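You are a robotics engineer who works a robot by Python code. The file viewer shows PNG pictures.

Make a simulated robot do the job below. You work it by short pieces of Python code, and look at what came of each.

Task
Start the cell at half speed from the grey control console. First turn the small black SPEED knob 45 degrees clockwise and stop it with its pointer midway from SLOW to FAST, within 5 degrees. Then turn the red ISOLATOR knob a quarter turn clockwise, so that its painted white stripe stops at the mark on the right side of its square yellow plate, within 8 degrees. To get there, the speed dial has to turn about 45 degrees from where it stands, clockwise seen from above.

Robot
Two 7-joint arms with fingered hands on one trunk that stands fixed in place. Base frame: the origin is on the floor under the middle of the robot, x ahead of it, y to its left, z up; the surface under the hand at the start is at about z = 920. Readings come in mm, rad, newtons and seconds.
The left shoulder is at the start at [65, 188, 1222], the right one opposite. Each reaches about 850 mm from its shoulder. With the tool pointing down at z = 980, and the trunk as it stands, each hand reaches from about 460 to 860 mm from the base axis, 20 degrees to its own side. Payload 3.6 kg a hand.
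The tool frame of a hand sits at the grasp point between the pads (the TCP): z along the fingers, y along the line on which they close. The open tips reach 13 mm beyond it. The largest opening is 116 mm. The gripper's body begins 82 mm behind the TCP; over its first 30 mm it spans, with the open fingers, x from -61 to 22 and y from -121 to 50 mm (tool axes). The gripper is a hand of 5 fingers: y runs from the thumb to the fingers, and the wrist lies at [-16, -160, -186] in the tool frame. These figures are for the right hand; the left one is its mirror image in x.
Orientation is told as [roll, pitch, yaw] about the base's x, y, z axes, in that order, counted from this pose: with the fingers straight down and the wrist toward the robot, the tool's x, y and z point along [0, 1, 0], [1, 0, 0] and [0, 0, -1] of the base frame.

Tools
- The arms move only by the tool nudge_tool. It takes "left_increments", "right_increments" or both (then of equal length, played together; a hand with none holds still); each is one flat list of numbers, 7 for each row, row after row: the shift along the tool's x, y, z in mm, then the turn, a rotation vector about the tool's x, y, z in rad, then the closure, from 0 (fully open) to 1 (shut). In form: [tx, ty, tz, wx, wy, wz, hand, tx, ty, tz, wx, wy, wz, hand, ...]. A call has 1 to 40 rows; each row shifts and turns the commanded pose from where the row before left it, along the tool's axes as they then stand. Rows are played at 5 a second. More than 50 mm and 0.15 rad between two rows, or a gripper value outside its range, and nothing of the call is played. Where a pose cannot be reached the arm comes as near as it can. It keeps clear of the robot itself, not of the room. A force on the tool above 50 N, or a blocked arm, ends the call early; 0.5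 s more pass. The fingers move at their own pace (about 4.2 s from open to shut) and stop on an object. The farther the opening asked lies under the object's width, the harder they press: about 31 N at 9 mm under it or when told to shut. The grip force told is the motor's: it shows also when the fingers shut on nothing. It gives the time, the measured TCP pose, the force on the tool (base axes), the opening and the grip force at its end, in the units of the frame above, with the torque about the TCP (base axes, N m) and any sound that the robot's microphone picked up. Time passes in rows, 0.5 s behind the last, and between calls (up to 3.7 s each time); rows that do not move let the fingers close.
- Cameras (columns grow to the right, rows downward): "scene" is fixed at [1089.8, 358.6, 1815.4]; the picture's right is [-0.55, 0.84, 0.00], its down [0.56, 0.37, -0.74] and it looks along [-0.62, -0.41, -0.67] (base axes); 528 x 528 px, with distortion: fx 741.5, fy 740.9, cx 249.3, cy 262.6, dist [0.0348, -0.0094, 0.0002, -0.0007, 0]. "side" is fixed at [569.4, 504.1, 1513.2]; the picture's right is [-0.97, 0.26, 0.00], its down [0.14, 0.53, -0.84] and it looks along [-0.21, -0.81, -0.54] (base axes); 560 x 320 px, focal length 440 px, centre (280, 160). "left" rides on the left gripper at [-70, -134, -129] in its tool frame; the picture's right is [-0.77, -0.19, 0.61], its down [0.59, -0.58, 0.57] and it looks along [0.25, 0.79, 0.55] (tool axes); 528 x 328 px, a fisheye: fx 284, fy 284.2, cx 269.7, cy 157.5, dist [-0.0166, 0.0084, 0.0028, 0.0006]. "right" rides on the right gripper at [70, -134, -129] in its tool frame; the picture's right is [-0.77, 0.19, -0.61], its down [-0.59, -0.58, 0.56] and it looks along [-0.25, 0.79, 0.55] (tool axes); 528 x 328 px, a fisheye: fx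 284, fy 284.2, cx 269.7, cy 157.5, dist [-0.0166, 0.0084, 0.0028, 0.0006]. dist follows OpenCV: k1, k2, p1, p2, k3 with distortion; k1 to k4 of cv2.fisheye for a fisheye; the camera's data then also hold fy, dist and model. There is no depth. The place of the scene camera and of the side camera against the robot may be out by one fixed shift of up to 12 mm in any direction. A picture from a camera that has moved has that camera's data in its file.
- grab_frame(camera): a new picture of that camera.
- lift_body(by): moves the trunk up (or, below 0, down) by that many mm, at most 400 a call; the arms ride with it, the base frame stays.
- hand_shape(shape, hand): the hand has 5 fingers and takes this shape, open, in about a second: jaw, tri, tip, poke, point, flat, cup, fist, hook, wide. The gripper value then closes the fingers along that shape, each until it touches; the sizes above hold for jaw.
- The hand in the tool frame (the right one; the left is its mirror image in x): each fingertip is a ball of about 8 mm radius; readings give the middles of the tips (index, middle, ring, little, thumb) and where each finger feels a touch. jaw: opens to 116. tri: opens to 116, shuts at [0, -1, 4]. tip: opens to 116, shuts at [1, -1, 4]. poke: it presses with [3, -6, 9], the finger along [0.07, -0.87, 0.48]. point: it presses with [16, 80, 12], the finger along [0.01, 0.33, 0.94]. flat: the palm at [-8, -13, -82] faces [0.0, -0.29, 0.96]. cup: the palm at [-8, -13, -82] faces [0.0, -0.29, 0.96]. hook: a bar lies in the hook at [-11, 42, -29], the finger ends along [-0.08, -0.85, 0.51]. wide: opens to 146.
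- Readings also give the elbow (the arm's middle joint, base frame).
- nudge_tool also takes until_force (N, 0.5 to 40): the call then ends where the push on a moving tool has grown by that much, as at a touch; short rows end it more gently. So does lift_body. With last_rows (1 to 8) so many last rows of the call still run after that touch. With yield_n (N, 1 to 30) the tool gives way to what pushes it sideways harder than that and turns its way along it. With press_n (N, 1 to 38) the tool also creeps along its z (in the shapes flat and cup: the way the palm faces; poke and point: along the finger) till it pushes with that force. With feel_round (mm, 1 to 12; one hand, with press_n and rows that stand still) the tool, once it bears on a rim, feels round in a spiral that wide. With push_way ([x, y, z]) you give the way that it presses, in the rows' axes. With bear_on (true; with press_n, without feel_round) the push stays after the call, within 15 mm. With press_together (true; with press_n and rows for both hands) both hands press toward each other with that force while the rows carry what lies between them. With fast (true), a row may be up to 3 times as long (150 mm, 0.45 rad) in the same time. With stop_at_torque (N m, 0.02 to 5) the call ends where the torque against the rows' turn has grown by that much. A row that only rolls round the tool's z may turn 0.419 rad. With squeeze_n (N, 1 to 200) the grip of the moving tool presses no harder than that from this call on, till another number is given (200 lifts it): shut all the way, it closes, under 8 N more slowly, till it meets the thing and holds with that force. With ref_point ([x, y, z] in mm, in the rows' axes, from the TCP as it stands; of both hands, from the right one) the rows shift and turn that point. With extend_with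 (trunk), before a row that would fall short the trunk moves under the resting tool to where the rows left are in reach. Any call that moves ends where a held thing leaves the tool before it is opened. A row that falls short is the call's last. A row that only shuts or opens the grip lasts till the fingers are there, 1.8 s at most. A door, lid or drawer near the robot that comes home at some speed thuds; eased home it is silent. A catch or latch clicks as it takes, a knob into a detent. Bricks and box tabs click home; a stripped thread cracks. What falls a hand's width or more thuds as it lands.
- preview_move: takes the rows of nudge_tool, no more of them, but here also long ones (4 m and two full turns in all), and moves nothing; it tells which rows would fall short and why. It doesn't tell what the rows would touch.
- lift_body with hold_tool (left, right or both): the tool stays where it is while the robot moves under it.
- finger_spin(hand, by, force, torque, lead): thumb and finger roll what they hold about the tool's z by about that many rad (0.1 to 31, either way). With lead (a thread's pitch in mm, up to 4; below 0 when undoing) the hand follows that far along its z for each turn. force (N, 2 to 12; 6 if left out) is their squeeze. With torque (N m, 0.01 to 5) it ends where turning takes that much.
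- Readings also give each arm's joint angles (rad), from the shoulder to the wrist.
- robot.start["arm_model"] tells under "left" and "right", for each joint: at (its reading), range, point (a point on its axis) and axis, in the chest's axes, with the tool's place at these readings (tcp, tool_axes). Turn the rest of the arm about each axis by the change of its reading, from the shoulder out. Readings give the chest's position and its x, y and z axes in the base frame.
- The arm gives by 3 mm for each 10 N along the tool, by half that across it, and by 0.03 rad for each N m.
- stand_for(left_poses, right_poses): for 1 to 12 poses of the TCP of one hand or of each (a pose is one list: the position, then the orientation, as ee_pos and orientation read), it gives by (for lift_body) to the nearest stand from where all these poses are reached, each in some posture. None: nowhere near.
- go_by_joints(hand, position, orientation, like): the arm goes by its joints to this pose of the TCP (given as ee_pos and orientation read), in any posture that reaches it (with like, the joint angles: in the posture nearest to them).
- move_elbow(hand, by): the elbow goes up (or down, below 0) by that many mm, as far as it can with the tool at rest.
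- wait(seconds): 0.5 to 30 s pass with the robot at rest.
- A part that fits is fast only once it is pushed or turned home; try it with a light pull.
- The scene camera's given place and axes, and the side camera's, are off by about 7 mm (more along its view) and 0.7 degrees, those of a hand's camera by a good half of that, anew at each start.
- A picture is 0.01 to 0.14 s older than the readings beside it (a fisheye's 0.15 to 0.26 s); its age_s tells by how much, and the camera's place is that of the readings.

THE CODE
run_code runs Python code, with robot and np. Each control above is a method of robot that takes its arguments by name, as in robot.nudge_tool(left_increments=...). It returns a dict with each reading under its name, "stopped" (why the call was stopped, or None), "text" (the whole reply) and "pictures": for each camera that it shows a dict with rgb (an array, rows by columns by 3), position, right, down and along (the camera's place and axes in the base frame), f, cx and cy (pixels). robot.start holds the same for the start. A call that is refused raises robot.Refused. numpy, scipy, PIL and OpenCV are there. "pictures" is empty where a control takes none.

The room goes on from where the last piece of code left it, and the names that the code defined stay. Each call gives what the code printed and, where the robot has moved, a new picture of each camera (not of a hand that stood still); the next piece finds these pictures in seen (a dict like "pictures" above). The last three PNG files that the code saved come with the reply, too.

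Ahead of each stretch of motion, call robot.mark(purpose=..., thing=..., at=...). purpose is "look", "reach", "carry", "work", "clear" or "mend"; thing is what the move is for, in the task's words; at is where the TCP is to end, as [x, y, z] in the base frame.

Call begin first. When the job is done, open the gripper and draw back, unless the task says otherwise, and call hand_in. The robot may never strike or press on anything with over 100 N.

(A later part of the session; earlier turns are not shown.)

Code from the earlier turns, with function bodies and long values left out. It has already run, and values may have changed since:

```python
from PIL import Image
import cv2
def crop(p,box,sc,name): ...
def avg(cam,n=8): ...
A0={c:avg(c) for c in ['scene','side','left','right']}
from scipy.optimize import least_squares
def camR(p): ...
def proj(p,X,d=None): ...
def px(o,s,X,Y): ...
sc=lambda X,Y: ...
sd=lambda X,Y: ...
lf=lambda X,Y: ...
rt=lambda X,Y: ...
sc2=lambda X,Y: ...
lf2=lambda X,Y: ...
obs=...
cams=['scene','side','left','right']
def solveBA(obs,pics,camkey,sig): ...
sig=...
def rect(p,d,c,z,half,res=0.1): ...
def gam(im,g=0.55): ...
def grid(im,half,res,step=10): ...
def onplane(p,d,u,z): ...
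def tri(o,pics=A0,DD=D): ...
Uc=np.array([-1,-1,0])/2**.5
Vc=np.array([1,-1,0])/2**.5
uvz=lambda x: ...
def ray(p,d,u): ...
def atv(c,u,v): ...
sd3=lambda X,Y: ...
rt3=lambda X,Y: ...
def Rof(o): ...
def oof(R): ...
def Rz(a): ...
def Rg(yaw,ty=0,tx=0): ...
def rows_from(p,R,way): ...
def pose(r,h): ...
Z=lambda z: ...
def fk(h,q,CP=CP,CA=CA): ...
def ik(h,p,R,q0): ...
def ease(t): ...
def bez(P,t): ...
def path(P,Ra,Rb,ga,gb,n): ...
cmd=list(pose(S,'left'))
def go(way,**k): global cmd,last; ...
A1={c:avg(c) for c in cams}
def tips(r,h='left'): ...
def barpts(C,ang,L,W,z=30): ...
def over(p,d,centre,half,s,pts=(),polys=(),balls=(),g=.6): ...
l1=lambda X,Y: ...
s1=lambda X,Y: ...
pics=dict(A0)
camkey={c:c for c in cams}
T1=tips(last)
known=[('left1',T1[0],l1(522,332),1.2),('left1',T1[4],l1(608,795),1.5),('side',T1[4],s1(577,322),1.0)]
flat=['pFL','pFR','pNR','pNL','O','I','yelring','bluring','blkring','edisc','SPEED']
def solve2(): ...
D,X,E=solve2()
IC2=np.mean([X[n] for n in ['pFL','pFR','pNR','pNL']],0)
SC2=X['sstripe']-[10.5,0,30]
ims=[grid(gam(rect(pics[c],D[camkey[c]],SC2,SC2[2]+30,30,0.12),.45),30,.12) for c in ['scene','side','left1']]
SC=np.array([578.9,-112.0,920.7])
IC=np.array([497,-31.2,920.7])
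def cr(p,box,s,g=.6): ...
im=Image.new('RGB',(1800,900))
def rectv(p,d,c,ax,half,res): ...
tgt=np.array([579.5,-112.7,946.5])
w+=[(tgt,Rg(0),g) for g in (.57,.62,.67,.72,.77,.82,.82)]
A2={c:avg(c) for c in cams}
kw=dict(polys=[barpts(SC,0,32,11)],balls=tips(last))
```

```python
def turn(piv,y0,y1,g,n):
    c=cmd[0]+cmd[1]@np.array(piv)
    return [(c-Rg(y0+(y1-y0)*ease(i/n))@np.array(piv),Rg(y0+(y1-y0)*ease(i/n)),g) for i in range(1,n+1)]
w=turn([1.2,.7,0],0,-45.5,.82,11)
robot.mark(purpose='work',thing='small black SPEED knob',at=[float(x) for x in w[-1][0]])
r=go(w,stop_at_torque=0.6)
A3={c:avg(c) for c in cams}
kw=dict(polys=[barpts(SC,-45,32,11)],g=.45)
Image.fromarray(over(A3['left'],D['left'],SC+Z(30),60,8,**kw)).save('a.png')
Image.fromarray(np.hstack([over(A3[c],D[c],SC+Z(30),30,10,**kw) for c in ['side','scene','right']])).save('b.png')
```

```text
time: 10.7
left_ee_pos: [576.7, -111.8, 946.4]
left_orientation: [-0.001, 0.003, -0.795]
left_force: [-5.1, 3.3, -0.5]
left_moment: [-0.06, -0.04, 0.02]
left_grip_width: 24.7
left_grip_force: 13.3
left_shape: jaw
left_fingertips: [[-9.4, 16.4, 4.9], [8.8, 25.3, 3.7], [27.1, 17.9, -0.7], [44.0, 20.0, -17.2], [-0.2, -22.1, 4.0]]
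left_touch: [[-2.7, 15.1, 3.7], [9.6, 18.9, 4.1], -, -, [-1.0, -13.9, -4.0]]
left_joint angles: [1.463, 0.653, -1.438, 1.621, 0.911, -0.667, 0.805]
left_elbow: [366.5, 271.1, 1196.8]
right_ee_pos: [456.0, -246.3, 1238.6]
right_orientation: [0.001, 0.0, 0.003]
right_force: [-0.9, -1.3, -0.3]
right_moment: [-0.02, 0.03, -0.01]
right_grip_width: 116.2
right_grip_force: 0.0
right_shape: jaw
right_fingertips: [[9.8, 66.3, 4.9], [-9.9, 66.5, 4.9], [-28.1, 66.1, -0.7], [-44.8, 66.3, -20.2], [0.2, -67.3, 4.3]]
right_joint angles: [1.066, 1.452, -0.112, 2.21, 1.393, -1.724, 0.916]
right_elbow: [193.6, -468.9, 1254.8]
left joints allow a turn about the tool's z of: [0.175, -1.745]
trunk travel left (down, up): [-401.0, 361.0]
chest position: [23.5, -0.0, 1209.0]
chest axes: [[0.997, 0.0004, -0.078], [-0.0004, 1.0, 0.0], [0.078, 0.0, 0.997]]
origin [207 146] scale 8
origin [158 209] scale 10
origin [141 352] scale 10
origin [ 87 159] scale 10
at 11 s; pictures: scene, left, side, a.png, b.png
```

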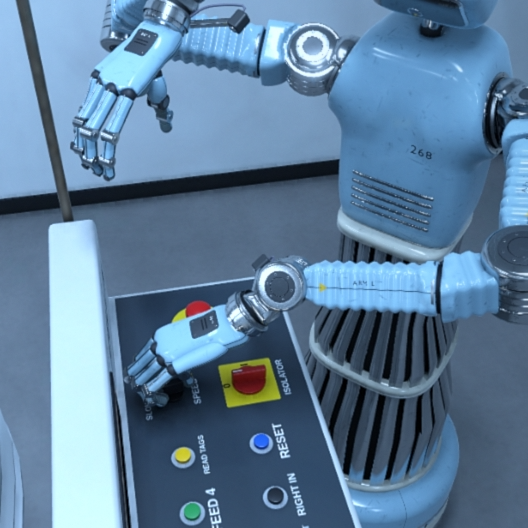

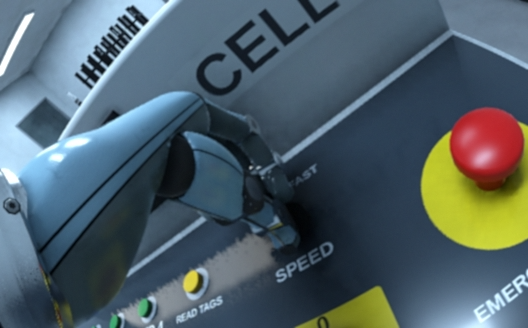

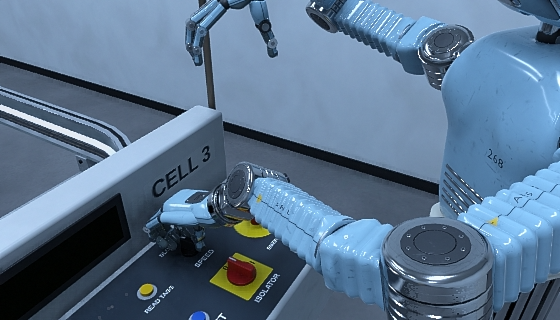

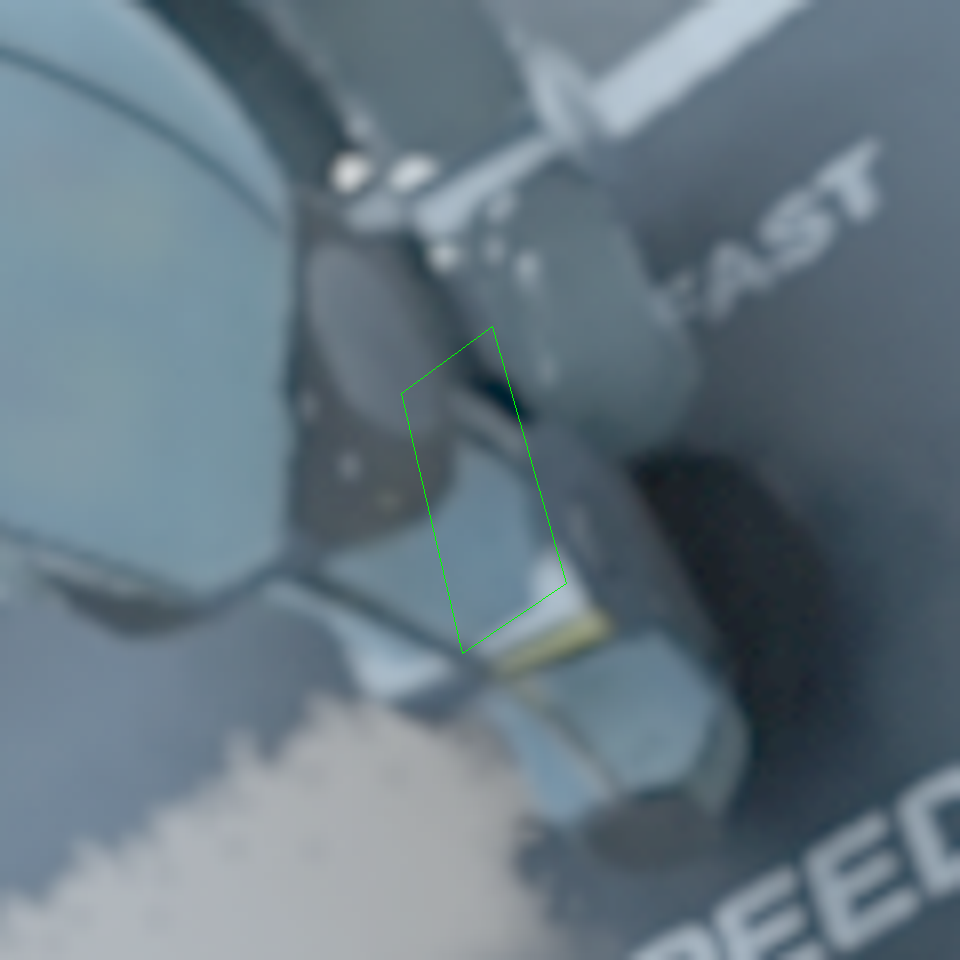

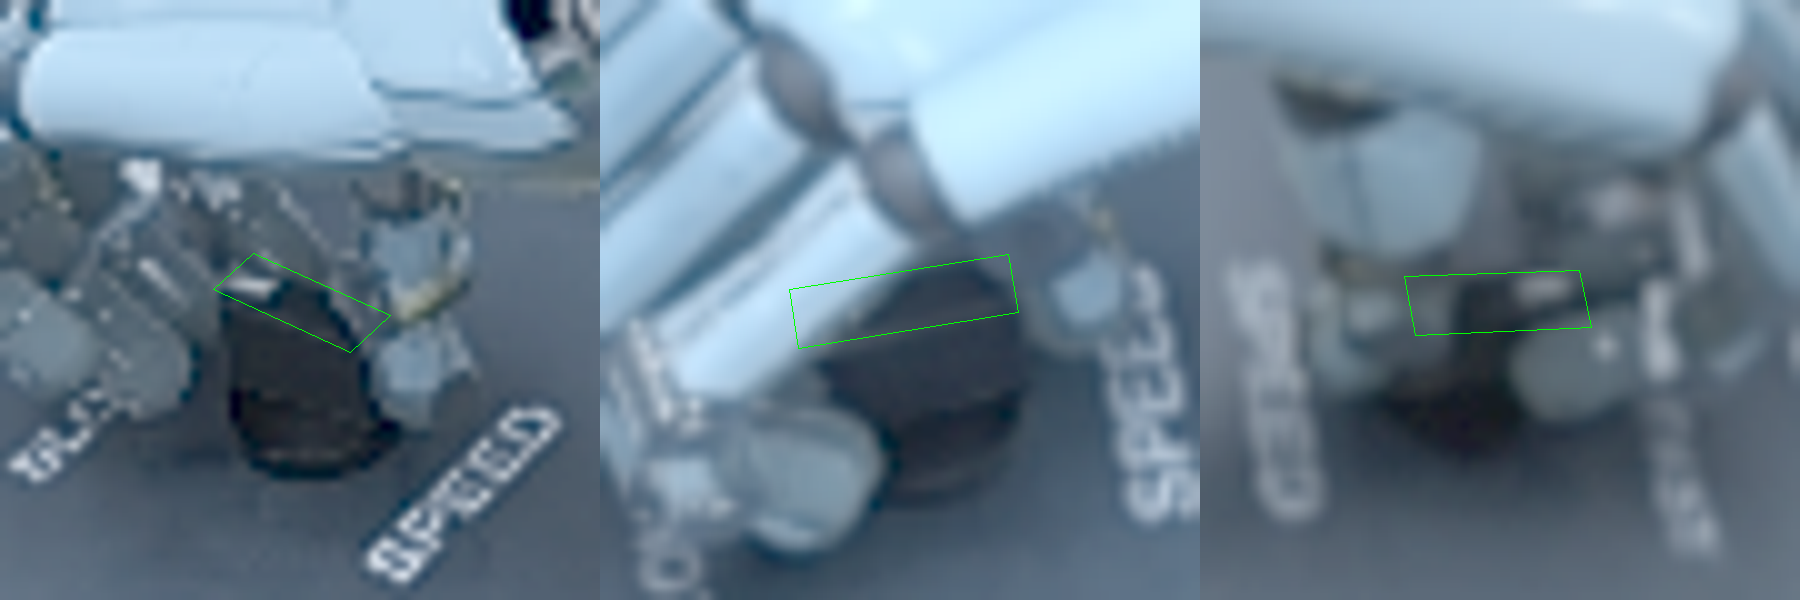

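```python
def stretch(im,lo,hi): return (np.clip((im.astype(float)-lo)/(hi-lo),0,1)**.7*255).astype(np.uint8)
def rays(im,half,res,angs,r0=17):
    im=im.copy(); c=half/res
    for a in angs:
        d=np.array([-np.sin(np.radians(a)),-np.cos(np.radians(a))])
        cv2.line(im,tuple(int(v) for v in c+d*r0/res),tuple(int(v) for v in c+d*half/res),(255,0,0) if a%45==0 else (0,255,0),1)
    cv2.drawMarker(im,(int(c),int(c)),(255,0,255),cv2.MARKER_CROSS,10,1); return im
A3={c:avg(c,24) for c in cams}
top=[rays(gam(rect(A3[c],D[c],SC,SC[2]+30.2,25,0.1),.5),25,.1,[0,-25,-30,-35,-40,-45,-50]) for c in ['side','right','left']]
bot=[rays(stretch(rect(A3[c],D[c],SC,SC[2]+7,25,0.1),0,45),25,.1,[0,-45]) for c in ['side','scene','left']]
Image.fromarray(np.vstack([np.hstack(top),np.hstack(bot)])).save('a.png')
p,R=pose(last,'left')
for t in last['left_touch']:
    try: print(p+R@np.array(t,float)-SC)
    except Exception as e: pass
```

```text
[  6.436 -12.465  21.957]
[17.877 -6.563 21.534]
[-12.637   9.417  29.743]
at 11 s; pictures: a.png
```

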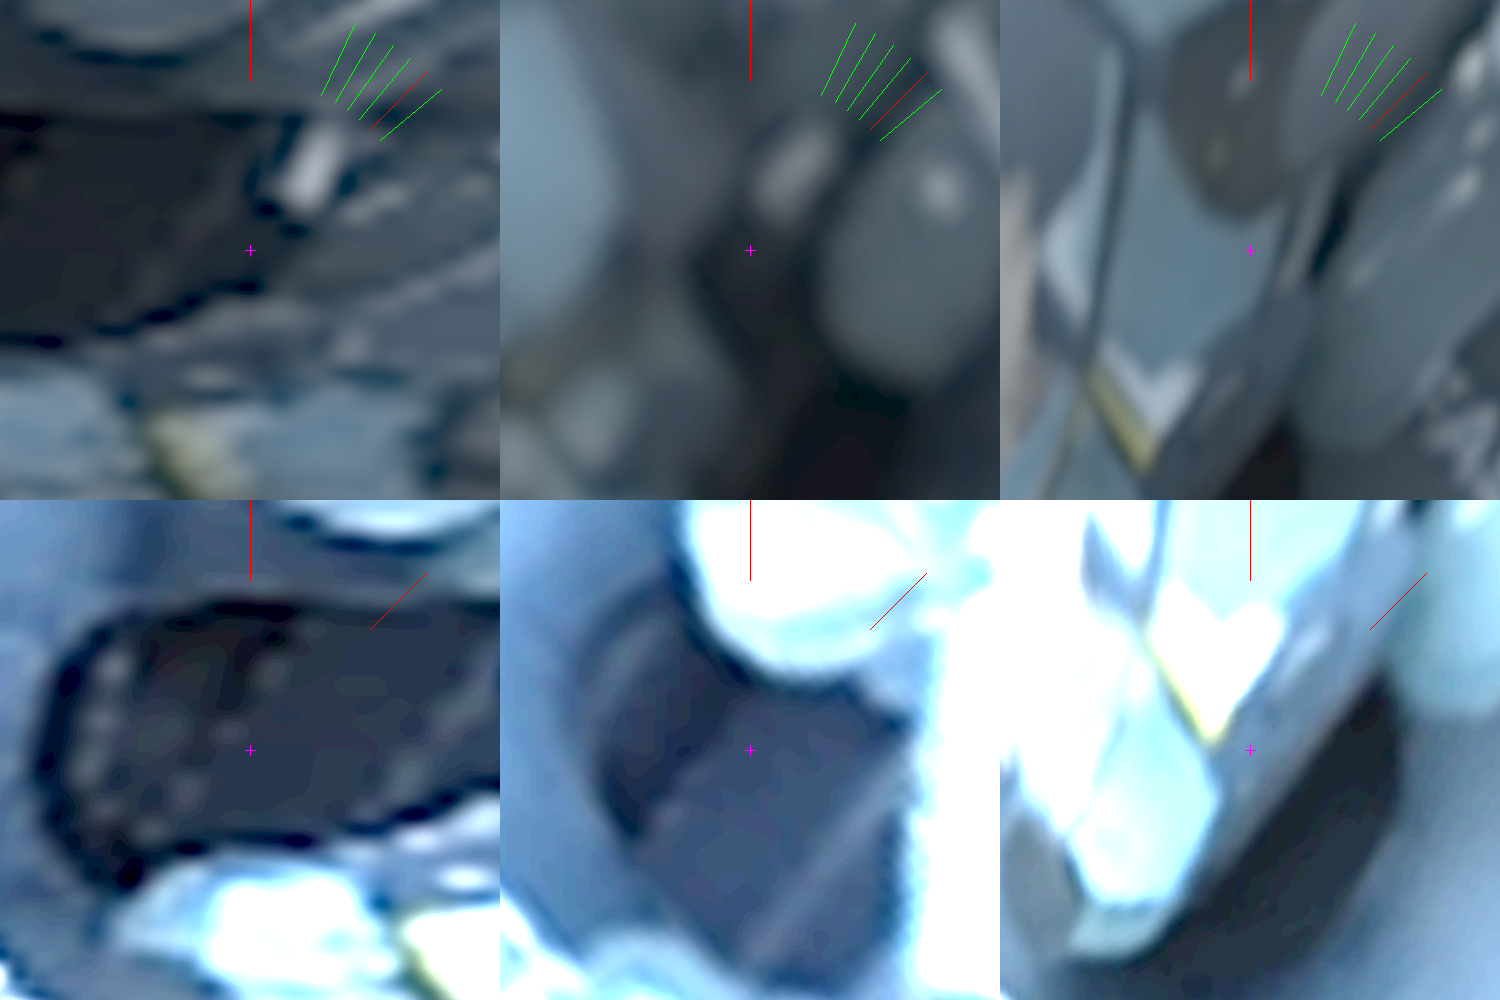

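```python
w=turn([1.2,.7,0],-45.5,-55,.82,4)
robot.mark(purpose='work',thing='small black SPEED knob',at=[float(x) for x in w[-1][0]])
r=go(w,stop_at_torque=0.6)
def look():
    A={c:avg(c,24) for c in cams}
    top=[rays(gam(rect(A[c],D[c],SC,SC[2]+30.2,25,0.1),.5),25,.1,[0,-35,-40,-45,-50,-55]) for c in ['side','right','scene']]
    bot=[rays(stretch(rect(A[c],D[c],SC,SC[2]+7,25,0.1),0,45),25,.1,[0,-45]) for c in ['side','scene','left']]
    Image.fromarray(np.vstack([np.hstack(top),np.hstack(bot)])).save('a.png'); return A
A4=look()
p,R=pose(last,'left')
for t in last['left_touch']:
    try: print(p+R@np.array(t,float)-SC)
    except Exception as e: pass
```

```text
time: 11.7
left_ee_pos: [577.7, -111.2, 945.6]
left_orientation: [0.002, 0.003, -0.958]
left_force: [-5.2, 0.9, -0.9]
left_moment: [-0.03, -0.04, 0.04]
left_grip_width: 24.7
left_grip_force: 13.5
left_shape: jaw
left_fingertips: [[-9.4, 16.4, 4.9], [8.8, 25.3, 3.7], [27.1, 17.9, -0.7], [44.0, 20.0, -17.2], [0.0, -21.1, 4.2]]
left_touch: [[-3.0, 14.8, 4.5], [9.2, 18.9, 4.3], -, -, [-0.9, -14.4, -3.4]]
left_joint angles: [1.506, 0.67, -1.504, 1.548, 1.204, -0.51, 0.461]
left_elbow: [365.0, 274.3, 1207.8]
right_ee_pos: [455.9, -246.2, 1238.5]
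right_orientation: [0.001, 0.0, 0.003]
right_force: [-0.8, 0.0, -0.2]
right_moment: [0.01, 0.01, 0.0]
right_grip_width: 116.2
right_grip_force: 0.1
right_shape: jaw
right_fingertips: [[9.8, 66.3, 4.9], [-9.9, 66.5, 4.9], [-28.1, 66.1, -0.7], [-44.8, 66.3, -20.2], [0.2, -67.3, 4.3]]
right_joint angles: [1.066, 1.45, -0.112, 2.21, 1.393, -1.724, 0.916]
right_elbow: [193.6, -468.9, 1254.8]
left joints allow a turn about the tool's z of: [0.0, 0.0]
trunk travel left (down, up): [-401.0, 361.0]
chest position: [23.0, 0.1, 1209.0]
chest axes: [[0.997, -0.0001, -0.078], [0.0001, 1.0, 0.0], [0.078, 0.0, 0.997]]
[  4.858 -13.016  20.35 ]
[17.196 -9.354 20.562]
[-10.218  12.05   28.341]
at 12 s; pictures: scene, left, side, a.png
```

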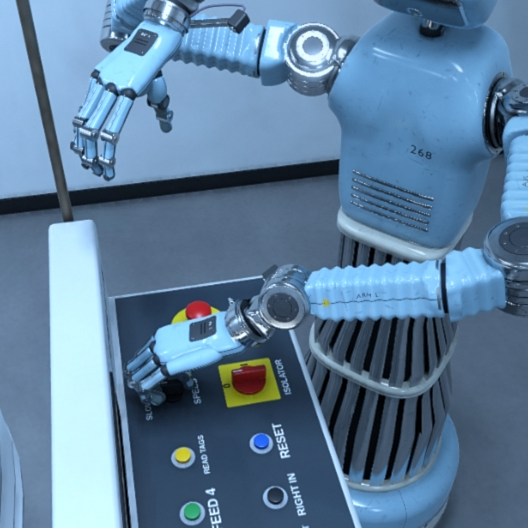

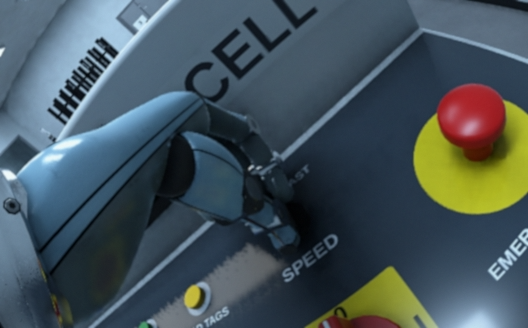

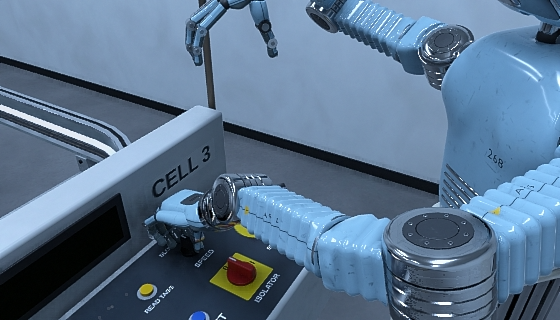

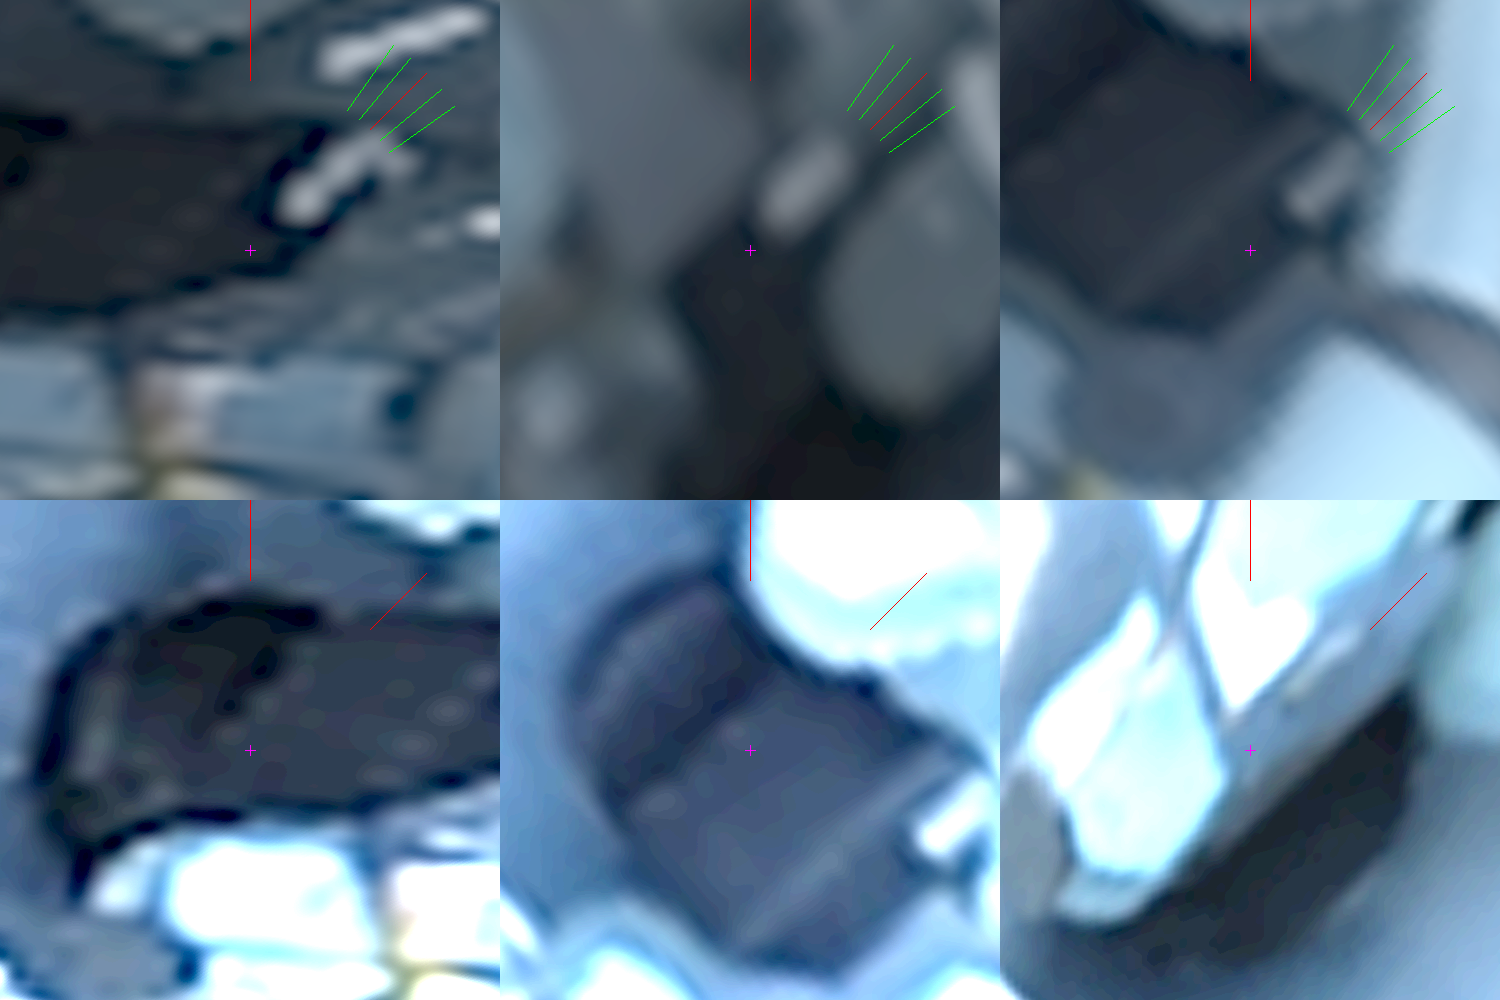

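```python
p0=cmd[0].copy(); up=p0+np.array([-3,3,36.])
w=[(p0,cmd[1],g) for g in (.74,.68,.62,.56)]+path([p0,p0+Z(22),up],cmd[1],cmd[1],.56,.56,4)
robot.mark(purpose='clear',thing='small black SPEED knob',at=[float(x) for x in up])
r=go(w)
A5=look()
Image.fromarray(rays(stretch(rect(A5['left'],D['left'],SC,SC[2]+30,50,0.1),0,120),50,.1,[0,-40,-45,-50],r0=20)).save('b.png')
hov=IC+Z(62)
w=path([cmd[0],(cmd[0]+hov)/2+Z(20),hov],cmd[1],Rg(45),.56,.62,18)+[(IC+Z(25),Rg(45),.62)]+[(IC+Z(25),Rg(y),.62) for y in range(37,-60,-8)]
print(robot.preview_move(left_increments=rows_from(*cmd,w))['text'])
```

```text
time: 15.5
left_ee_pos: [576.9, -109.0, 983.7]
left_orientation: [0.002, 0.003, -0.958]
left_force: [-0.2, -0.2, 0.3]
left_moment: [-0.01, 0.0, -0.02]
left_grip_width: 49.1
left_grip_force: 0.1
left_shape: jaw
left_fingertips: [[-8.0, 33.3, 3.9], [8.5, 32.9, 4.0], [27.0, 33.8, -0.6], [43.3, 34.9, -16.3], [0.5, -33.0, 5.4]]
left_joint angles: [1.562, 0.712, -1.473, 1.588, 1.281, -0.56, 0.431]
left_elbow: [365.3, 279.3, 1231.5]
right_ee_pos: [456.6, -246.4, 1238.3]
right_orientation: [0.001, 0.002, 0.003]
right_force: [0.1, -0.7, 0.1]
right_moment: [-0.03, 0.0, 0.02]
right_grip_width: 116.2
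right_grip_force: 0.1
right_shape: jaw
right_fingertips: [[9.8, 66.3, 4.9], [-9.9, 66.5, 4.9], [-28.1, 66.1, -0.7], [-44.8, 66.3, -20.2], [0.2, -67.3, 4.3]]
right_joint angles: [1.066, 1.45, -0.112, 2.21, 1.393, -1.724, 0.916]
right_elbow: [193.6, -468.9, 1254.8]
left joints allow a turn about the tool's z of: [0.0, 0.0]
trunk travel left (down, up): [-401.0, 361.0]
chest position: [24.2, -0.2, 1209.1]
chest axes: [[0.9969, 0.0, -0.0785], [0.0, 1.0, 0.0002], [0.0785, -0.0002, 0.9969]]
every row is in reach
left fingertips at the last pose, as now bent (base frame): [[507.0, -64.0, 942.0], [521.0, -55.0, 942.0], [537.0, -47.0, 947.0], [553.0, -40.0, 962.0], [479.0, -3.0, 941.0]]
at 16 s; pictures: scene, left, side, a.png, b.png
```

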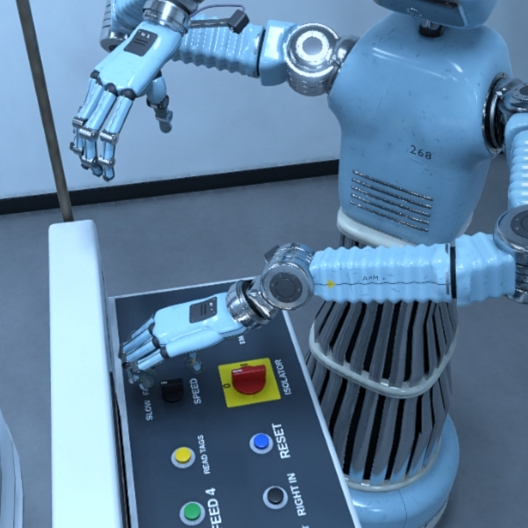

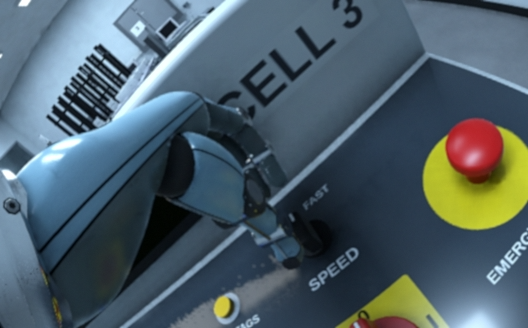

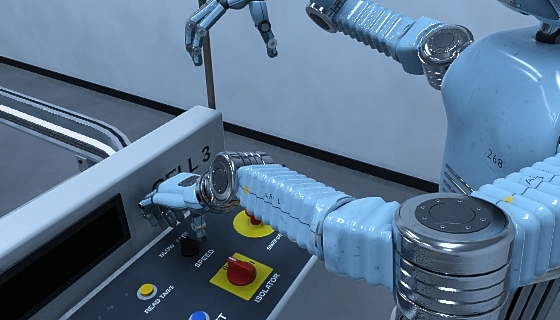

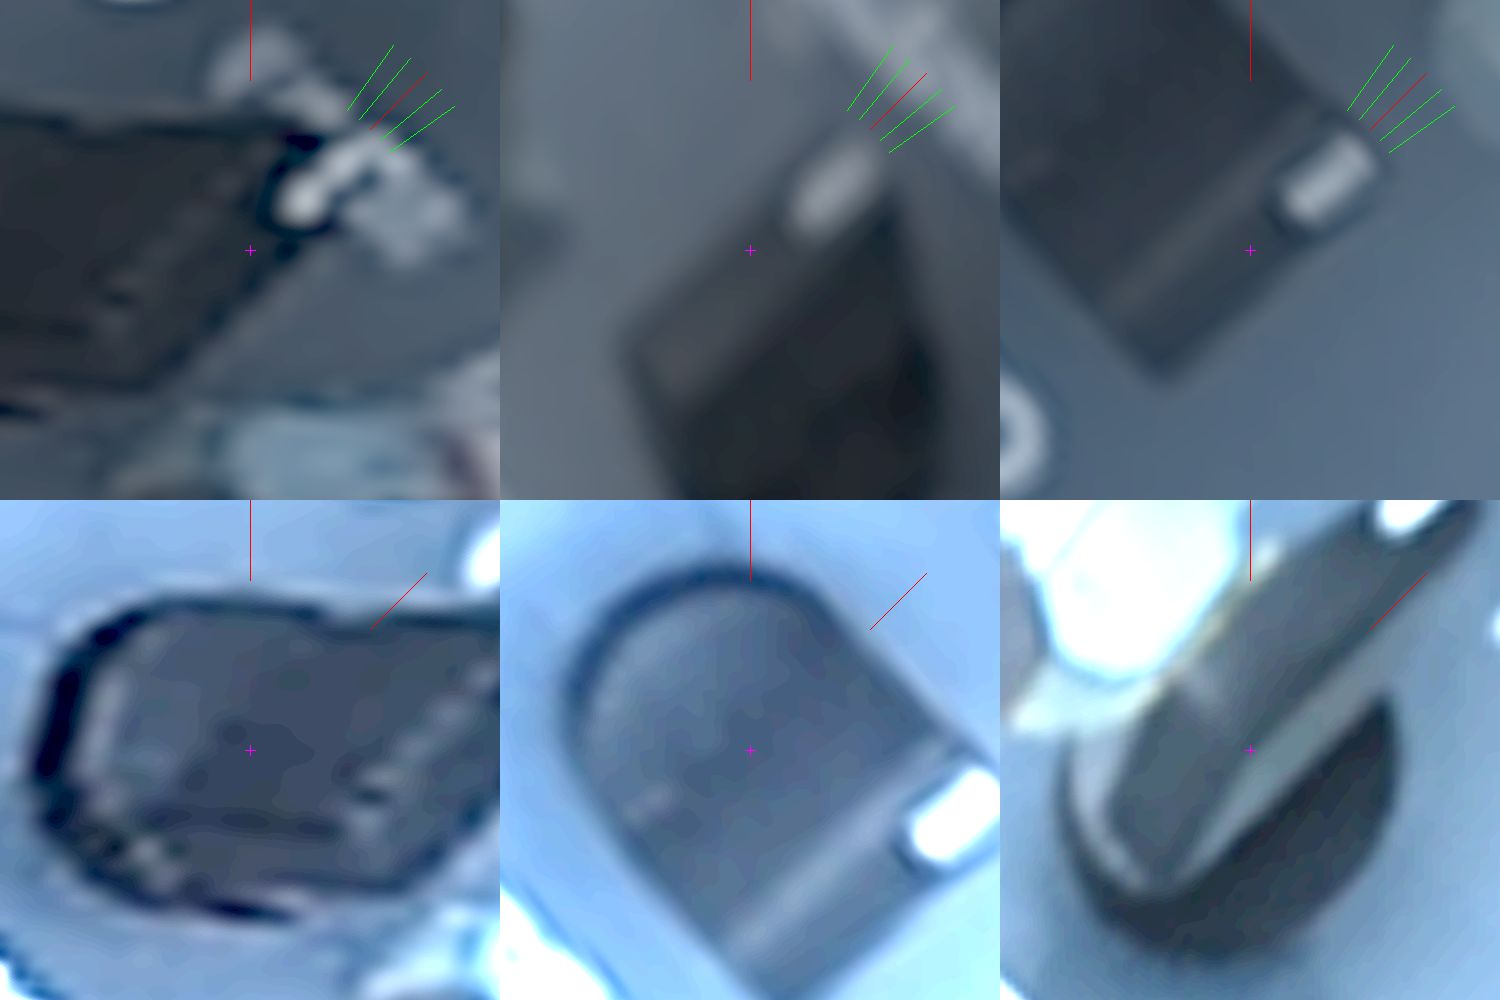

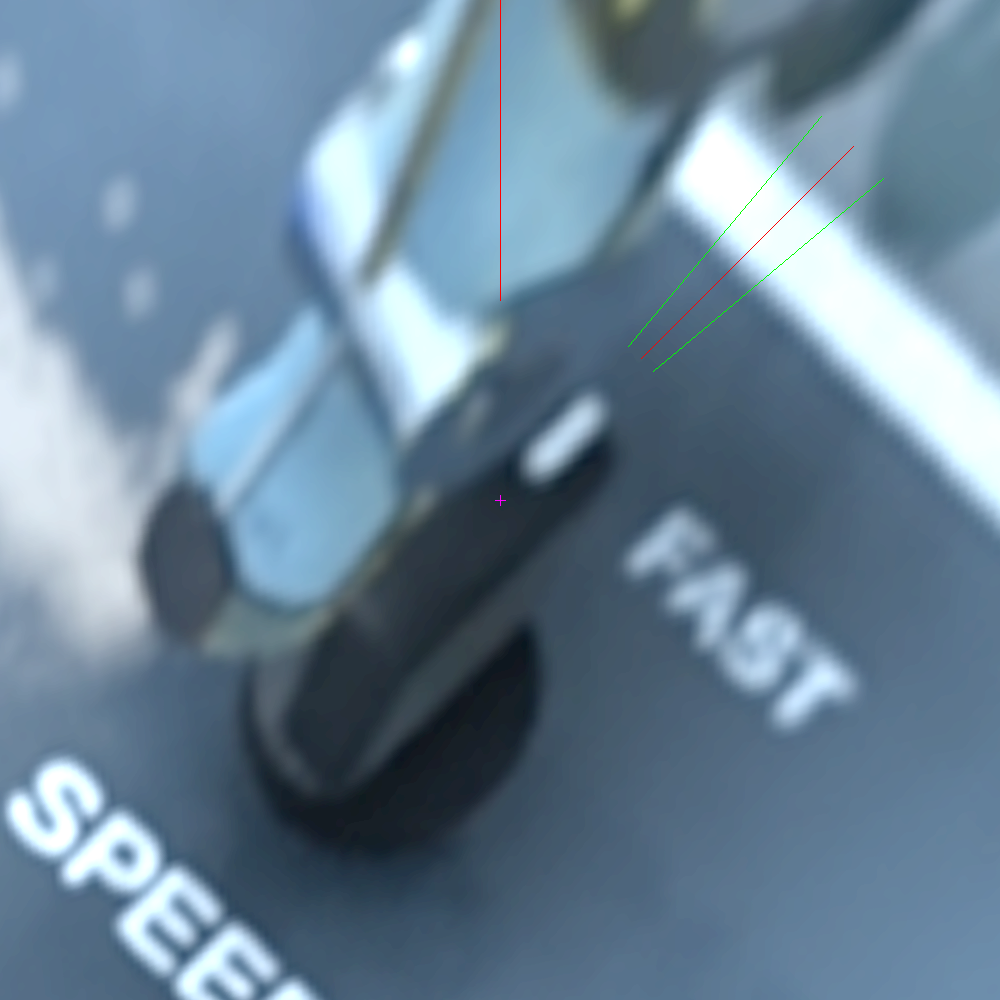

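```python
def barangle(p,d,C,guess,L,W):
    best=[]
    for a in np.arange(guess-15,guess+15,.25):
        s,t=np.meshgrid(np.arange(-L,L,.3),np.arange(-W,W,.3))
        Wd=C+np.c_[s.ravel(),t.ravel(),np.full(s.size,30.)]@Rz(a).T
        u=proj(p,Wd,d)-.5
        im=cv2.remap(np.log(p['rgb'].astype(np.float32)+8),u[:,0].reshape(s.shape).astype(np.float32),u[:,1].reshape(s.shape).astype(np.float32),cv2.INTER_CUBIC)
        g=np.diff(im,axis=0).mean(1); m=np.abs(t[1:,0])>3.5
        best.append(((g[m]**2).sum(),a))
    return max(best)[1]
print('start',[barangle(A0[c],D[c],SC,0,12,9) for c in cams],'now',[barangle(A5[c],D[c],SC,-45,12,9) for c in cams])
off=np.array([4.5,0,0])
tgt=IC+Z(25.5)+Rg(45)@off; hov=tgt+Z(30)
n=22; w=[]
P=[cmd[0],(cmd[0]+hov)/2+Z(15),hov+Z(25),hov+Z(10),tgt]
for i in range(1,n+1):
    t=i/n; w.append((bez(P,ease(t)),Rg(-55+100*ease(min(1,i/18))),.56+.06*t))
for q,Q,g in w: print(q,round(np.degrees(oof(Q)[2]),1))
pv=robot.preview_move(left_increments=rows_from(*cmd,w)); print(pv['text'])
if 'every row is in reach' in pv['text']:
    robot.mark(purpose='reach',thing='red ISOLATOR knob',at=[float(x) for x in tgt])
    r=go(w)
    A6={c:avg(c) for c in cams}
    kw=dict(polys=[barpts(IC,-45,48,12)],balls=tips(last))
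    Image.fromarray(over(A6['left'],D['left'],IC+Z(30),80,7,**kw)).save('a.png')
    Image.fromarray(np.hstack([over(A6[c],D[c],IC+Z(30),40,10,**kw) for c in ['side','scene']])).save('b.png')
```

```text
start [np.float64(-1.5), np.float64(1.0), np.float64(-8.0), np.float64(5.5)] now [np.float64(-50.25), np.float64(-47.0), np.float64(-45.75), np.float64(-38.75)]
[ 574.83  -107.646  982.784] -54.1
[ 571.998 -104.863  983.587] -51.6
[ 567.52  -100.461  984.818] -47.6
[561.627 -94.669 986.359] -42.4
[554.602 -87.763 988.064] -36.1
[546.782 -80.077 989.759] -29.1
[538.551 -71.987 991.246] -21.4
[530.313 -63.89  992.318] -13.3
[522.461 -56.171 992.77 ] -5.0
[515.335 -49.167 992.421] 3.3
[509.193 -43.13  991.131] 11.4
[504.184 -38.207 988.82 ] 19.1
[500.344 -34.433 985.48 ] 26.1
[497.6   -31.736 981.191] 32.4
[495.796 -29.962 976.115] 37.6
[494.725 -28.909 970.503] 41.6
[494.166 -28.36  964.676] 44.1
[493.922 -28.12  959.014] 45.0
[493.839 -28.039 953.93 ] 45.0
[493.82  -28.02  949.845] 45.0
[493.818 -28.018 947.156] 45.0
[493.818 -28.018 946.2  ] 45.0
every row is in reach
left fingertips at the last pose, as now bent (base frame): [[522.0, -11.0, 943.0], [510.0, 1.0, 943.0], [498.0, 15.0, 948.0], [488.0, 28.0, 963.0], [470.0, -52.0, 942.0]]
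time: 20.4
left_ee_pos: [494.6, -28.2, 946.0]
left_orientation: [0.005, -0.001, 0.782]
left_force: [-0.4, -0.3, -0.2]
left_moment: [-0.04, -0.02, 0.03]
left_grip_width: 45.7
left_grip_force: 0.0
left_shape: jaw
left_fingertips: [[-7.3, 29.2, 5.0], [9.4, 29.9, 3.4], [26.8, 30.8, -0.3], [44.4, 34.1, -15.9], [0.3, -32.2, 5.7]]
left_joint angles: [1.799, 0.279, -1.714, 1.658, 1.185, -1.805, 2.529]
left_elbow: [374.2, 131.7, 1255.6]
right_ee_pos: [456.2, -246.0, 1239.6]
right_orientation: [0.001, 0.002, 0.003]
right_force: [-0.2, -0.8, 0.0]
right_moment: [0.03, 0.01, 0.06]
right_grip_width: 116.2
right_grip_force: 0.0
right_shape: jaw
right_fingertips: [[9.8, 66.3, 4.9], [-9.9, 66.5, 4.9], [-28.1, 66.1, -0.7], [-44.8, 66.3, -20.2], [0.2, -67.3, 4.3]]
right_joint angles: [1.072, 1.45, -0.113, 2.208, 1.393, -1.726, 0.916]
right_elbow: [191.5, -473.5, 1253.4]
left joints allow a turn about the tool's z of: [3.316, -1.047]
trunk travel left (down, up): [-401.0, 361.0]
chest position: [24.3, -0.4, 1207.8]
chest axes: [[0.9969, 0.0, -0.0791], [0.0, 1.0, 0.0003], [0.0791, -0.0003, 0.9969]]
origin [192 127] scale 7
origin [201 223] scale 10
origin [209 329] scale 10
at 20 s; pictures: scene, left, side, a.png, b.png
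```

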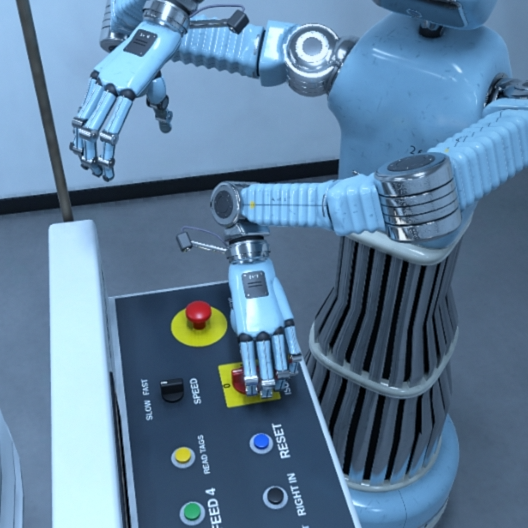

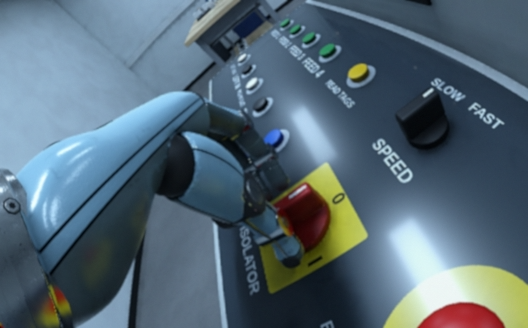

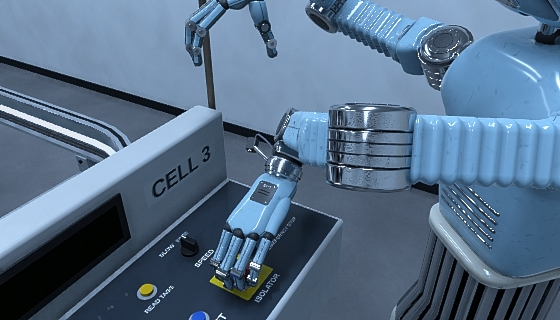

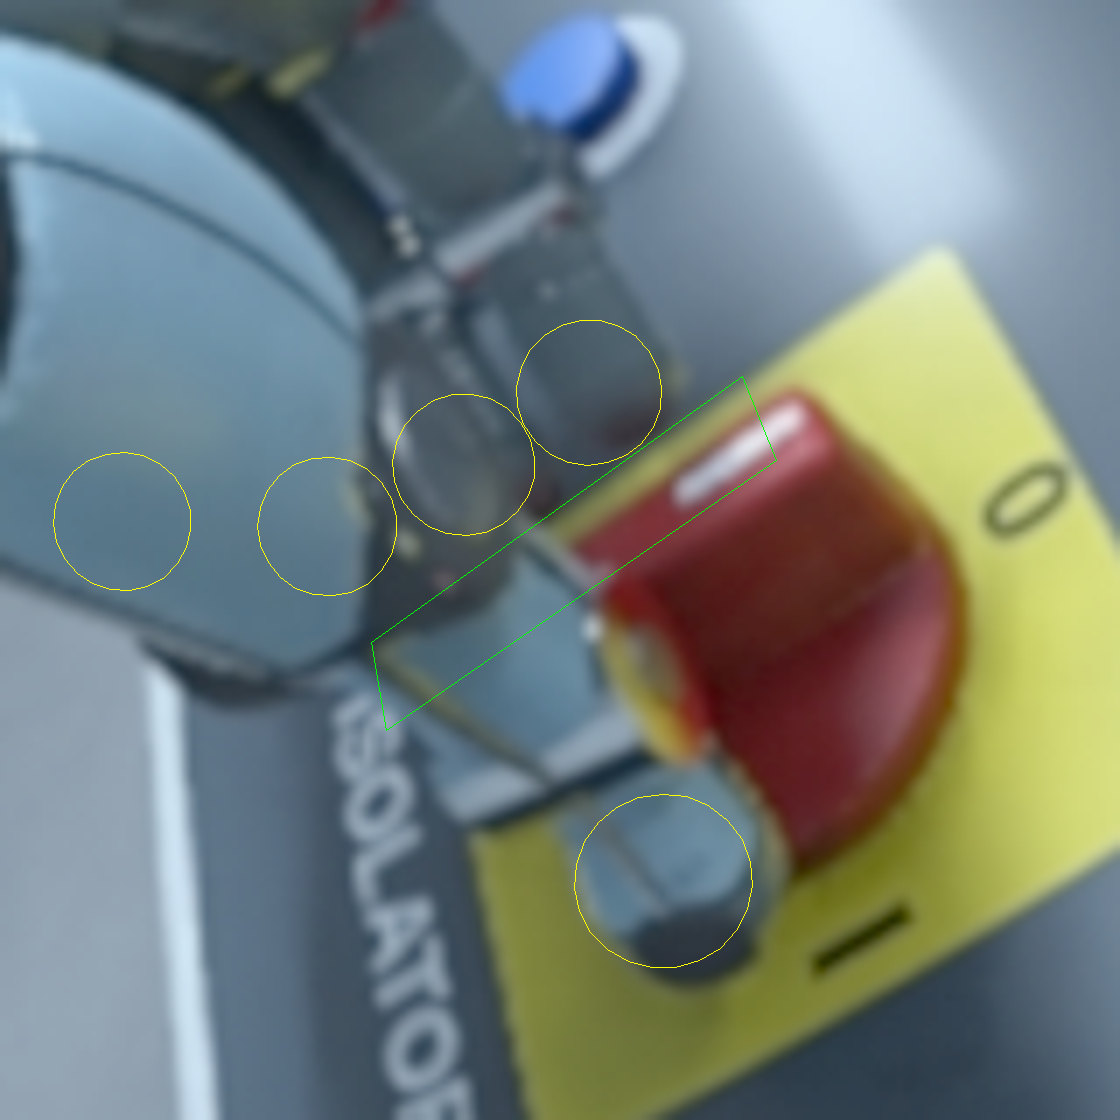

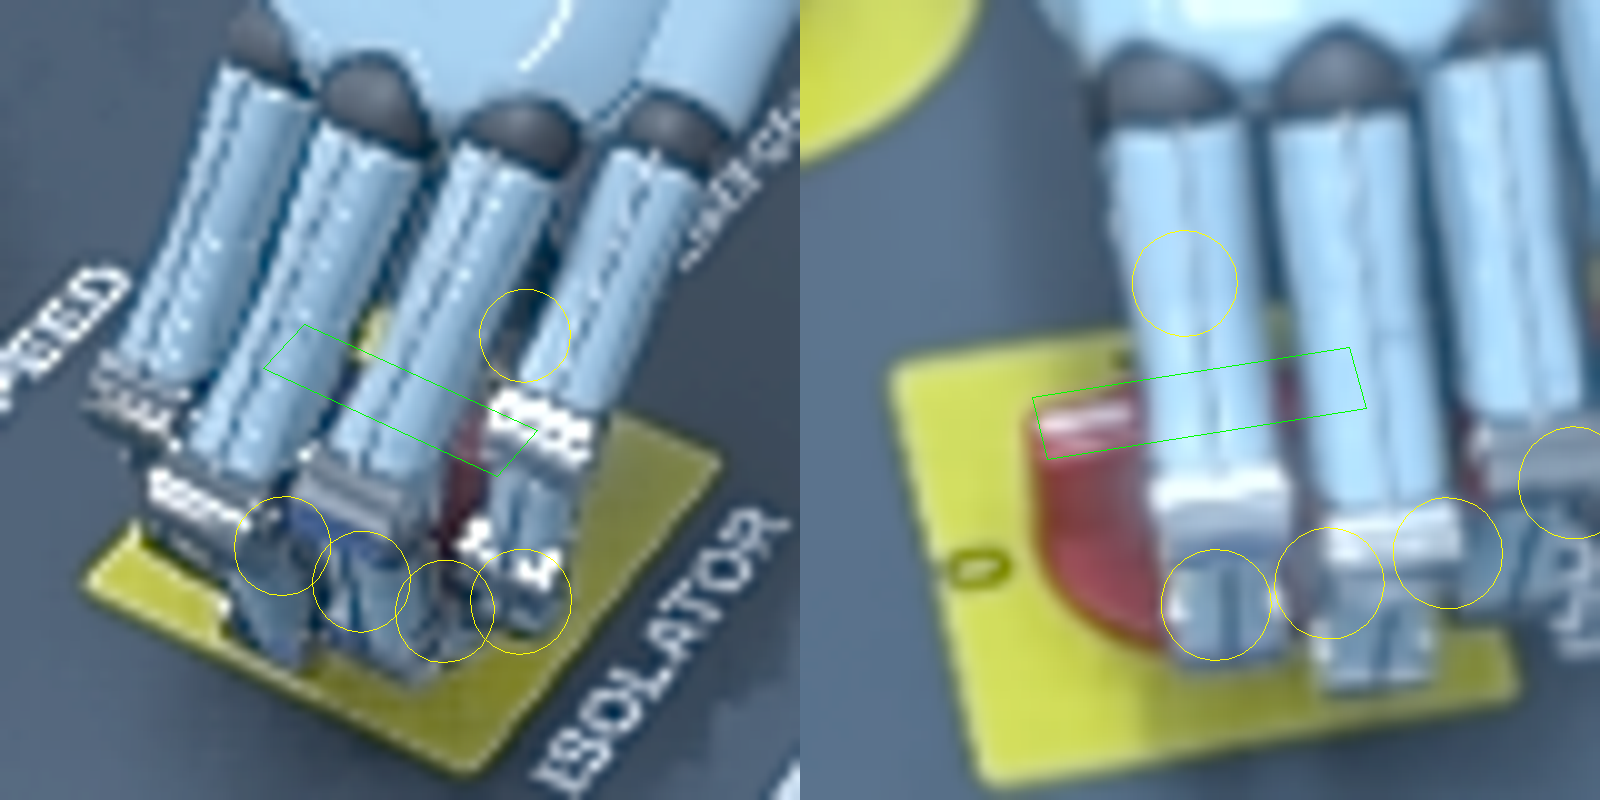

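```python
A6={c:avg(c,24) for c in cams}
def rectc(p,d,c,z,half,res):
    n=int(2*half/res); g=(np.arange(n)+.5)*res-half
    a,b=np.meshgrid(g,-g); W=np.r_[c[:2],z]+a.reshape(-1,1)*Uc+b.reshape(-1,1)*Vc
    u=proj(p,W,d)-.5
    return cv2.remap(p['rgb'],u[:,0].reshape(n,n).astype(np.float32),u[:,1].reshape(n,n).astype(np.float32),cv2.INTER_CUBIC)
Image.fromarray(np.hstack([grid(stretch(rectc(A6[c],D[c],SC,SC[2]+30,40,0.1),0,hi),40,.1) for c,hi in [('left',110),('scene',110)]])).save('a.png')
l6=lambda X,Y:px((192,127),7,X,Y)
for n,u in [('pFL',l6(945,240)),('pNR',None),('O',l6(1026,499)),('I',l6(861,940)),('istripe',l6(738,454))]:
    if u is not None: print(n,onplane(A6['left'],D['left'],u,X[n][2])-X[n]); obs[n]['left6']=u
pics['left6']=A6['left']; camkey['left6']='left'
D2,X2,E2=solve2()
print(np.mean([X2[n] for n in ['pFL','pFR','pNR','pNL']],0),X2['sstripe'],X2['istripe'])
```

```text
pFL [-0.623 -4.725  0.   ]
O [ 0.659 -3.906  0.   ]
I [ 1.026 -4.224  0.   ]
istripe [ 0.57  -4.489  0.   ]
[499.731 -31.937 918.516] [ 592.383 -112.091  948.994] [512.16  -44.129 948.206]
at 20 s; pictures: a.png
```

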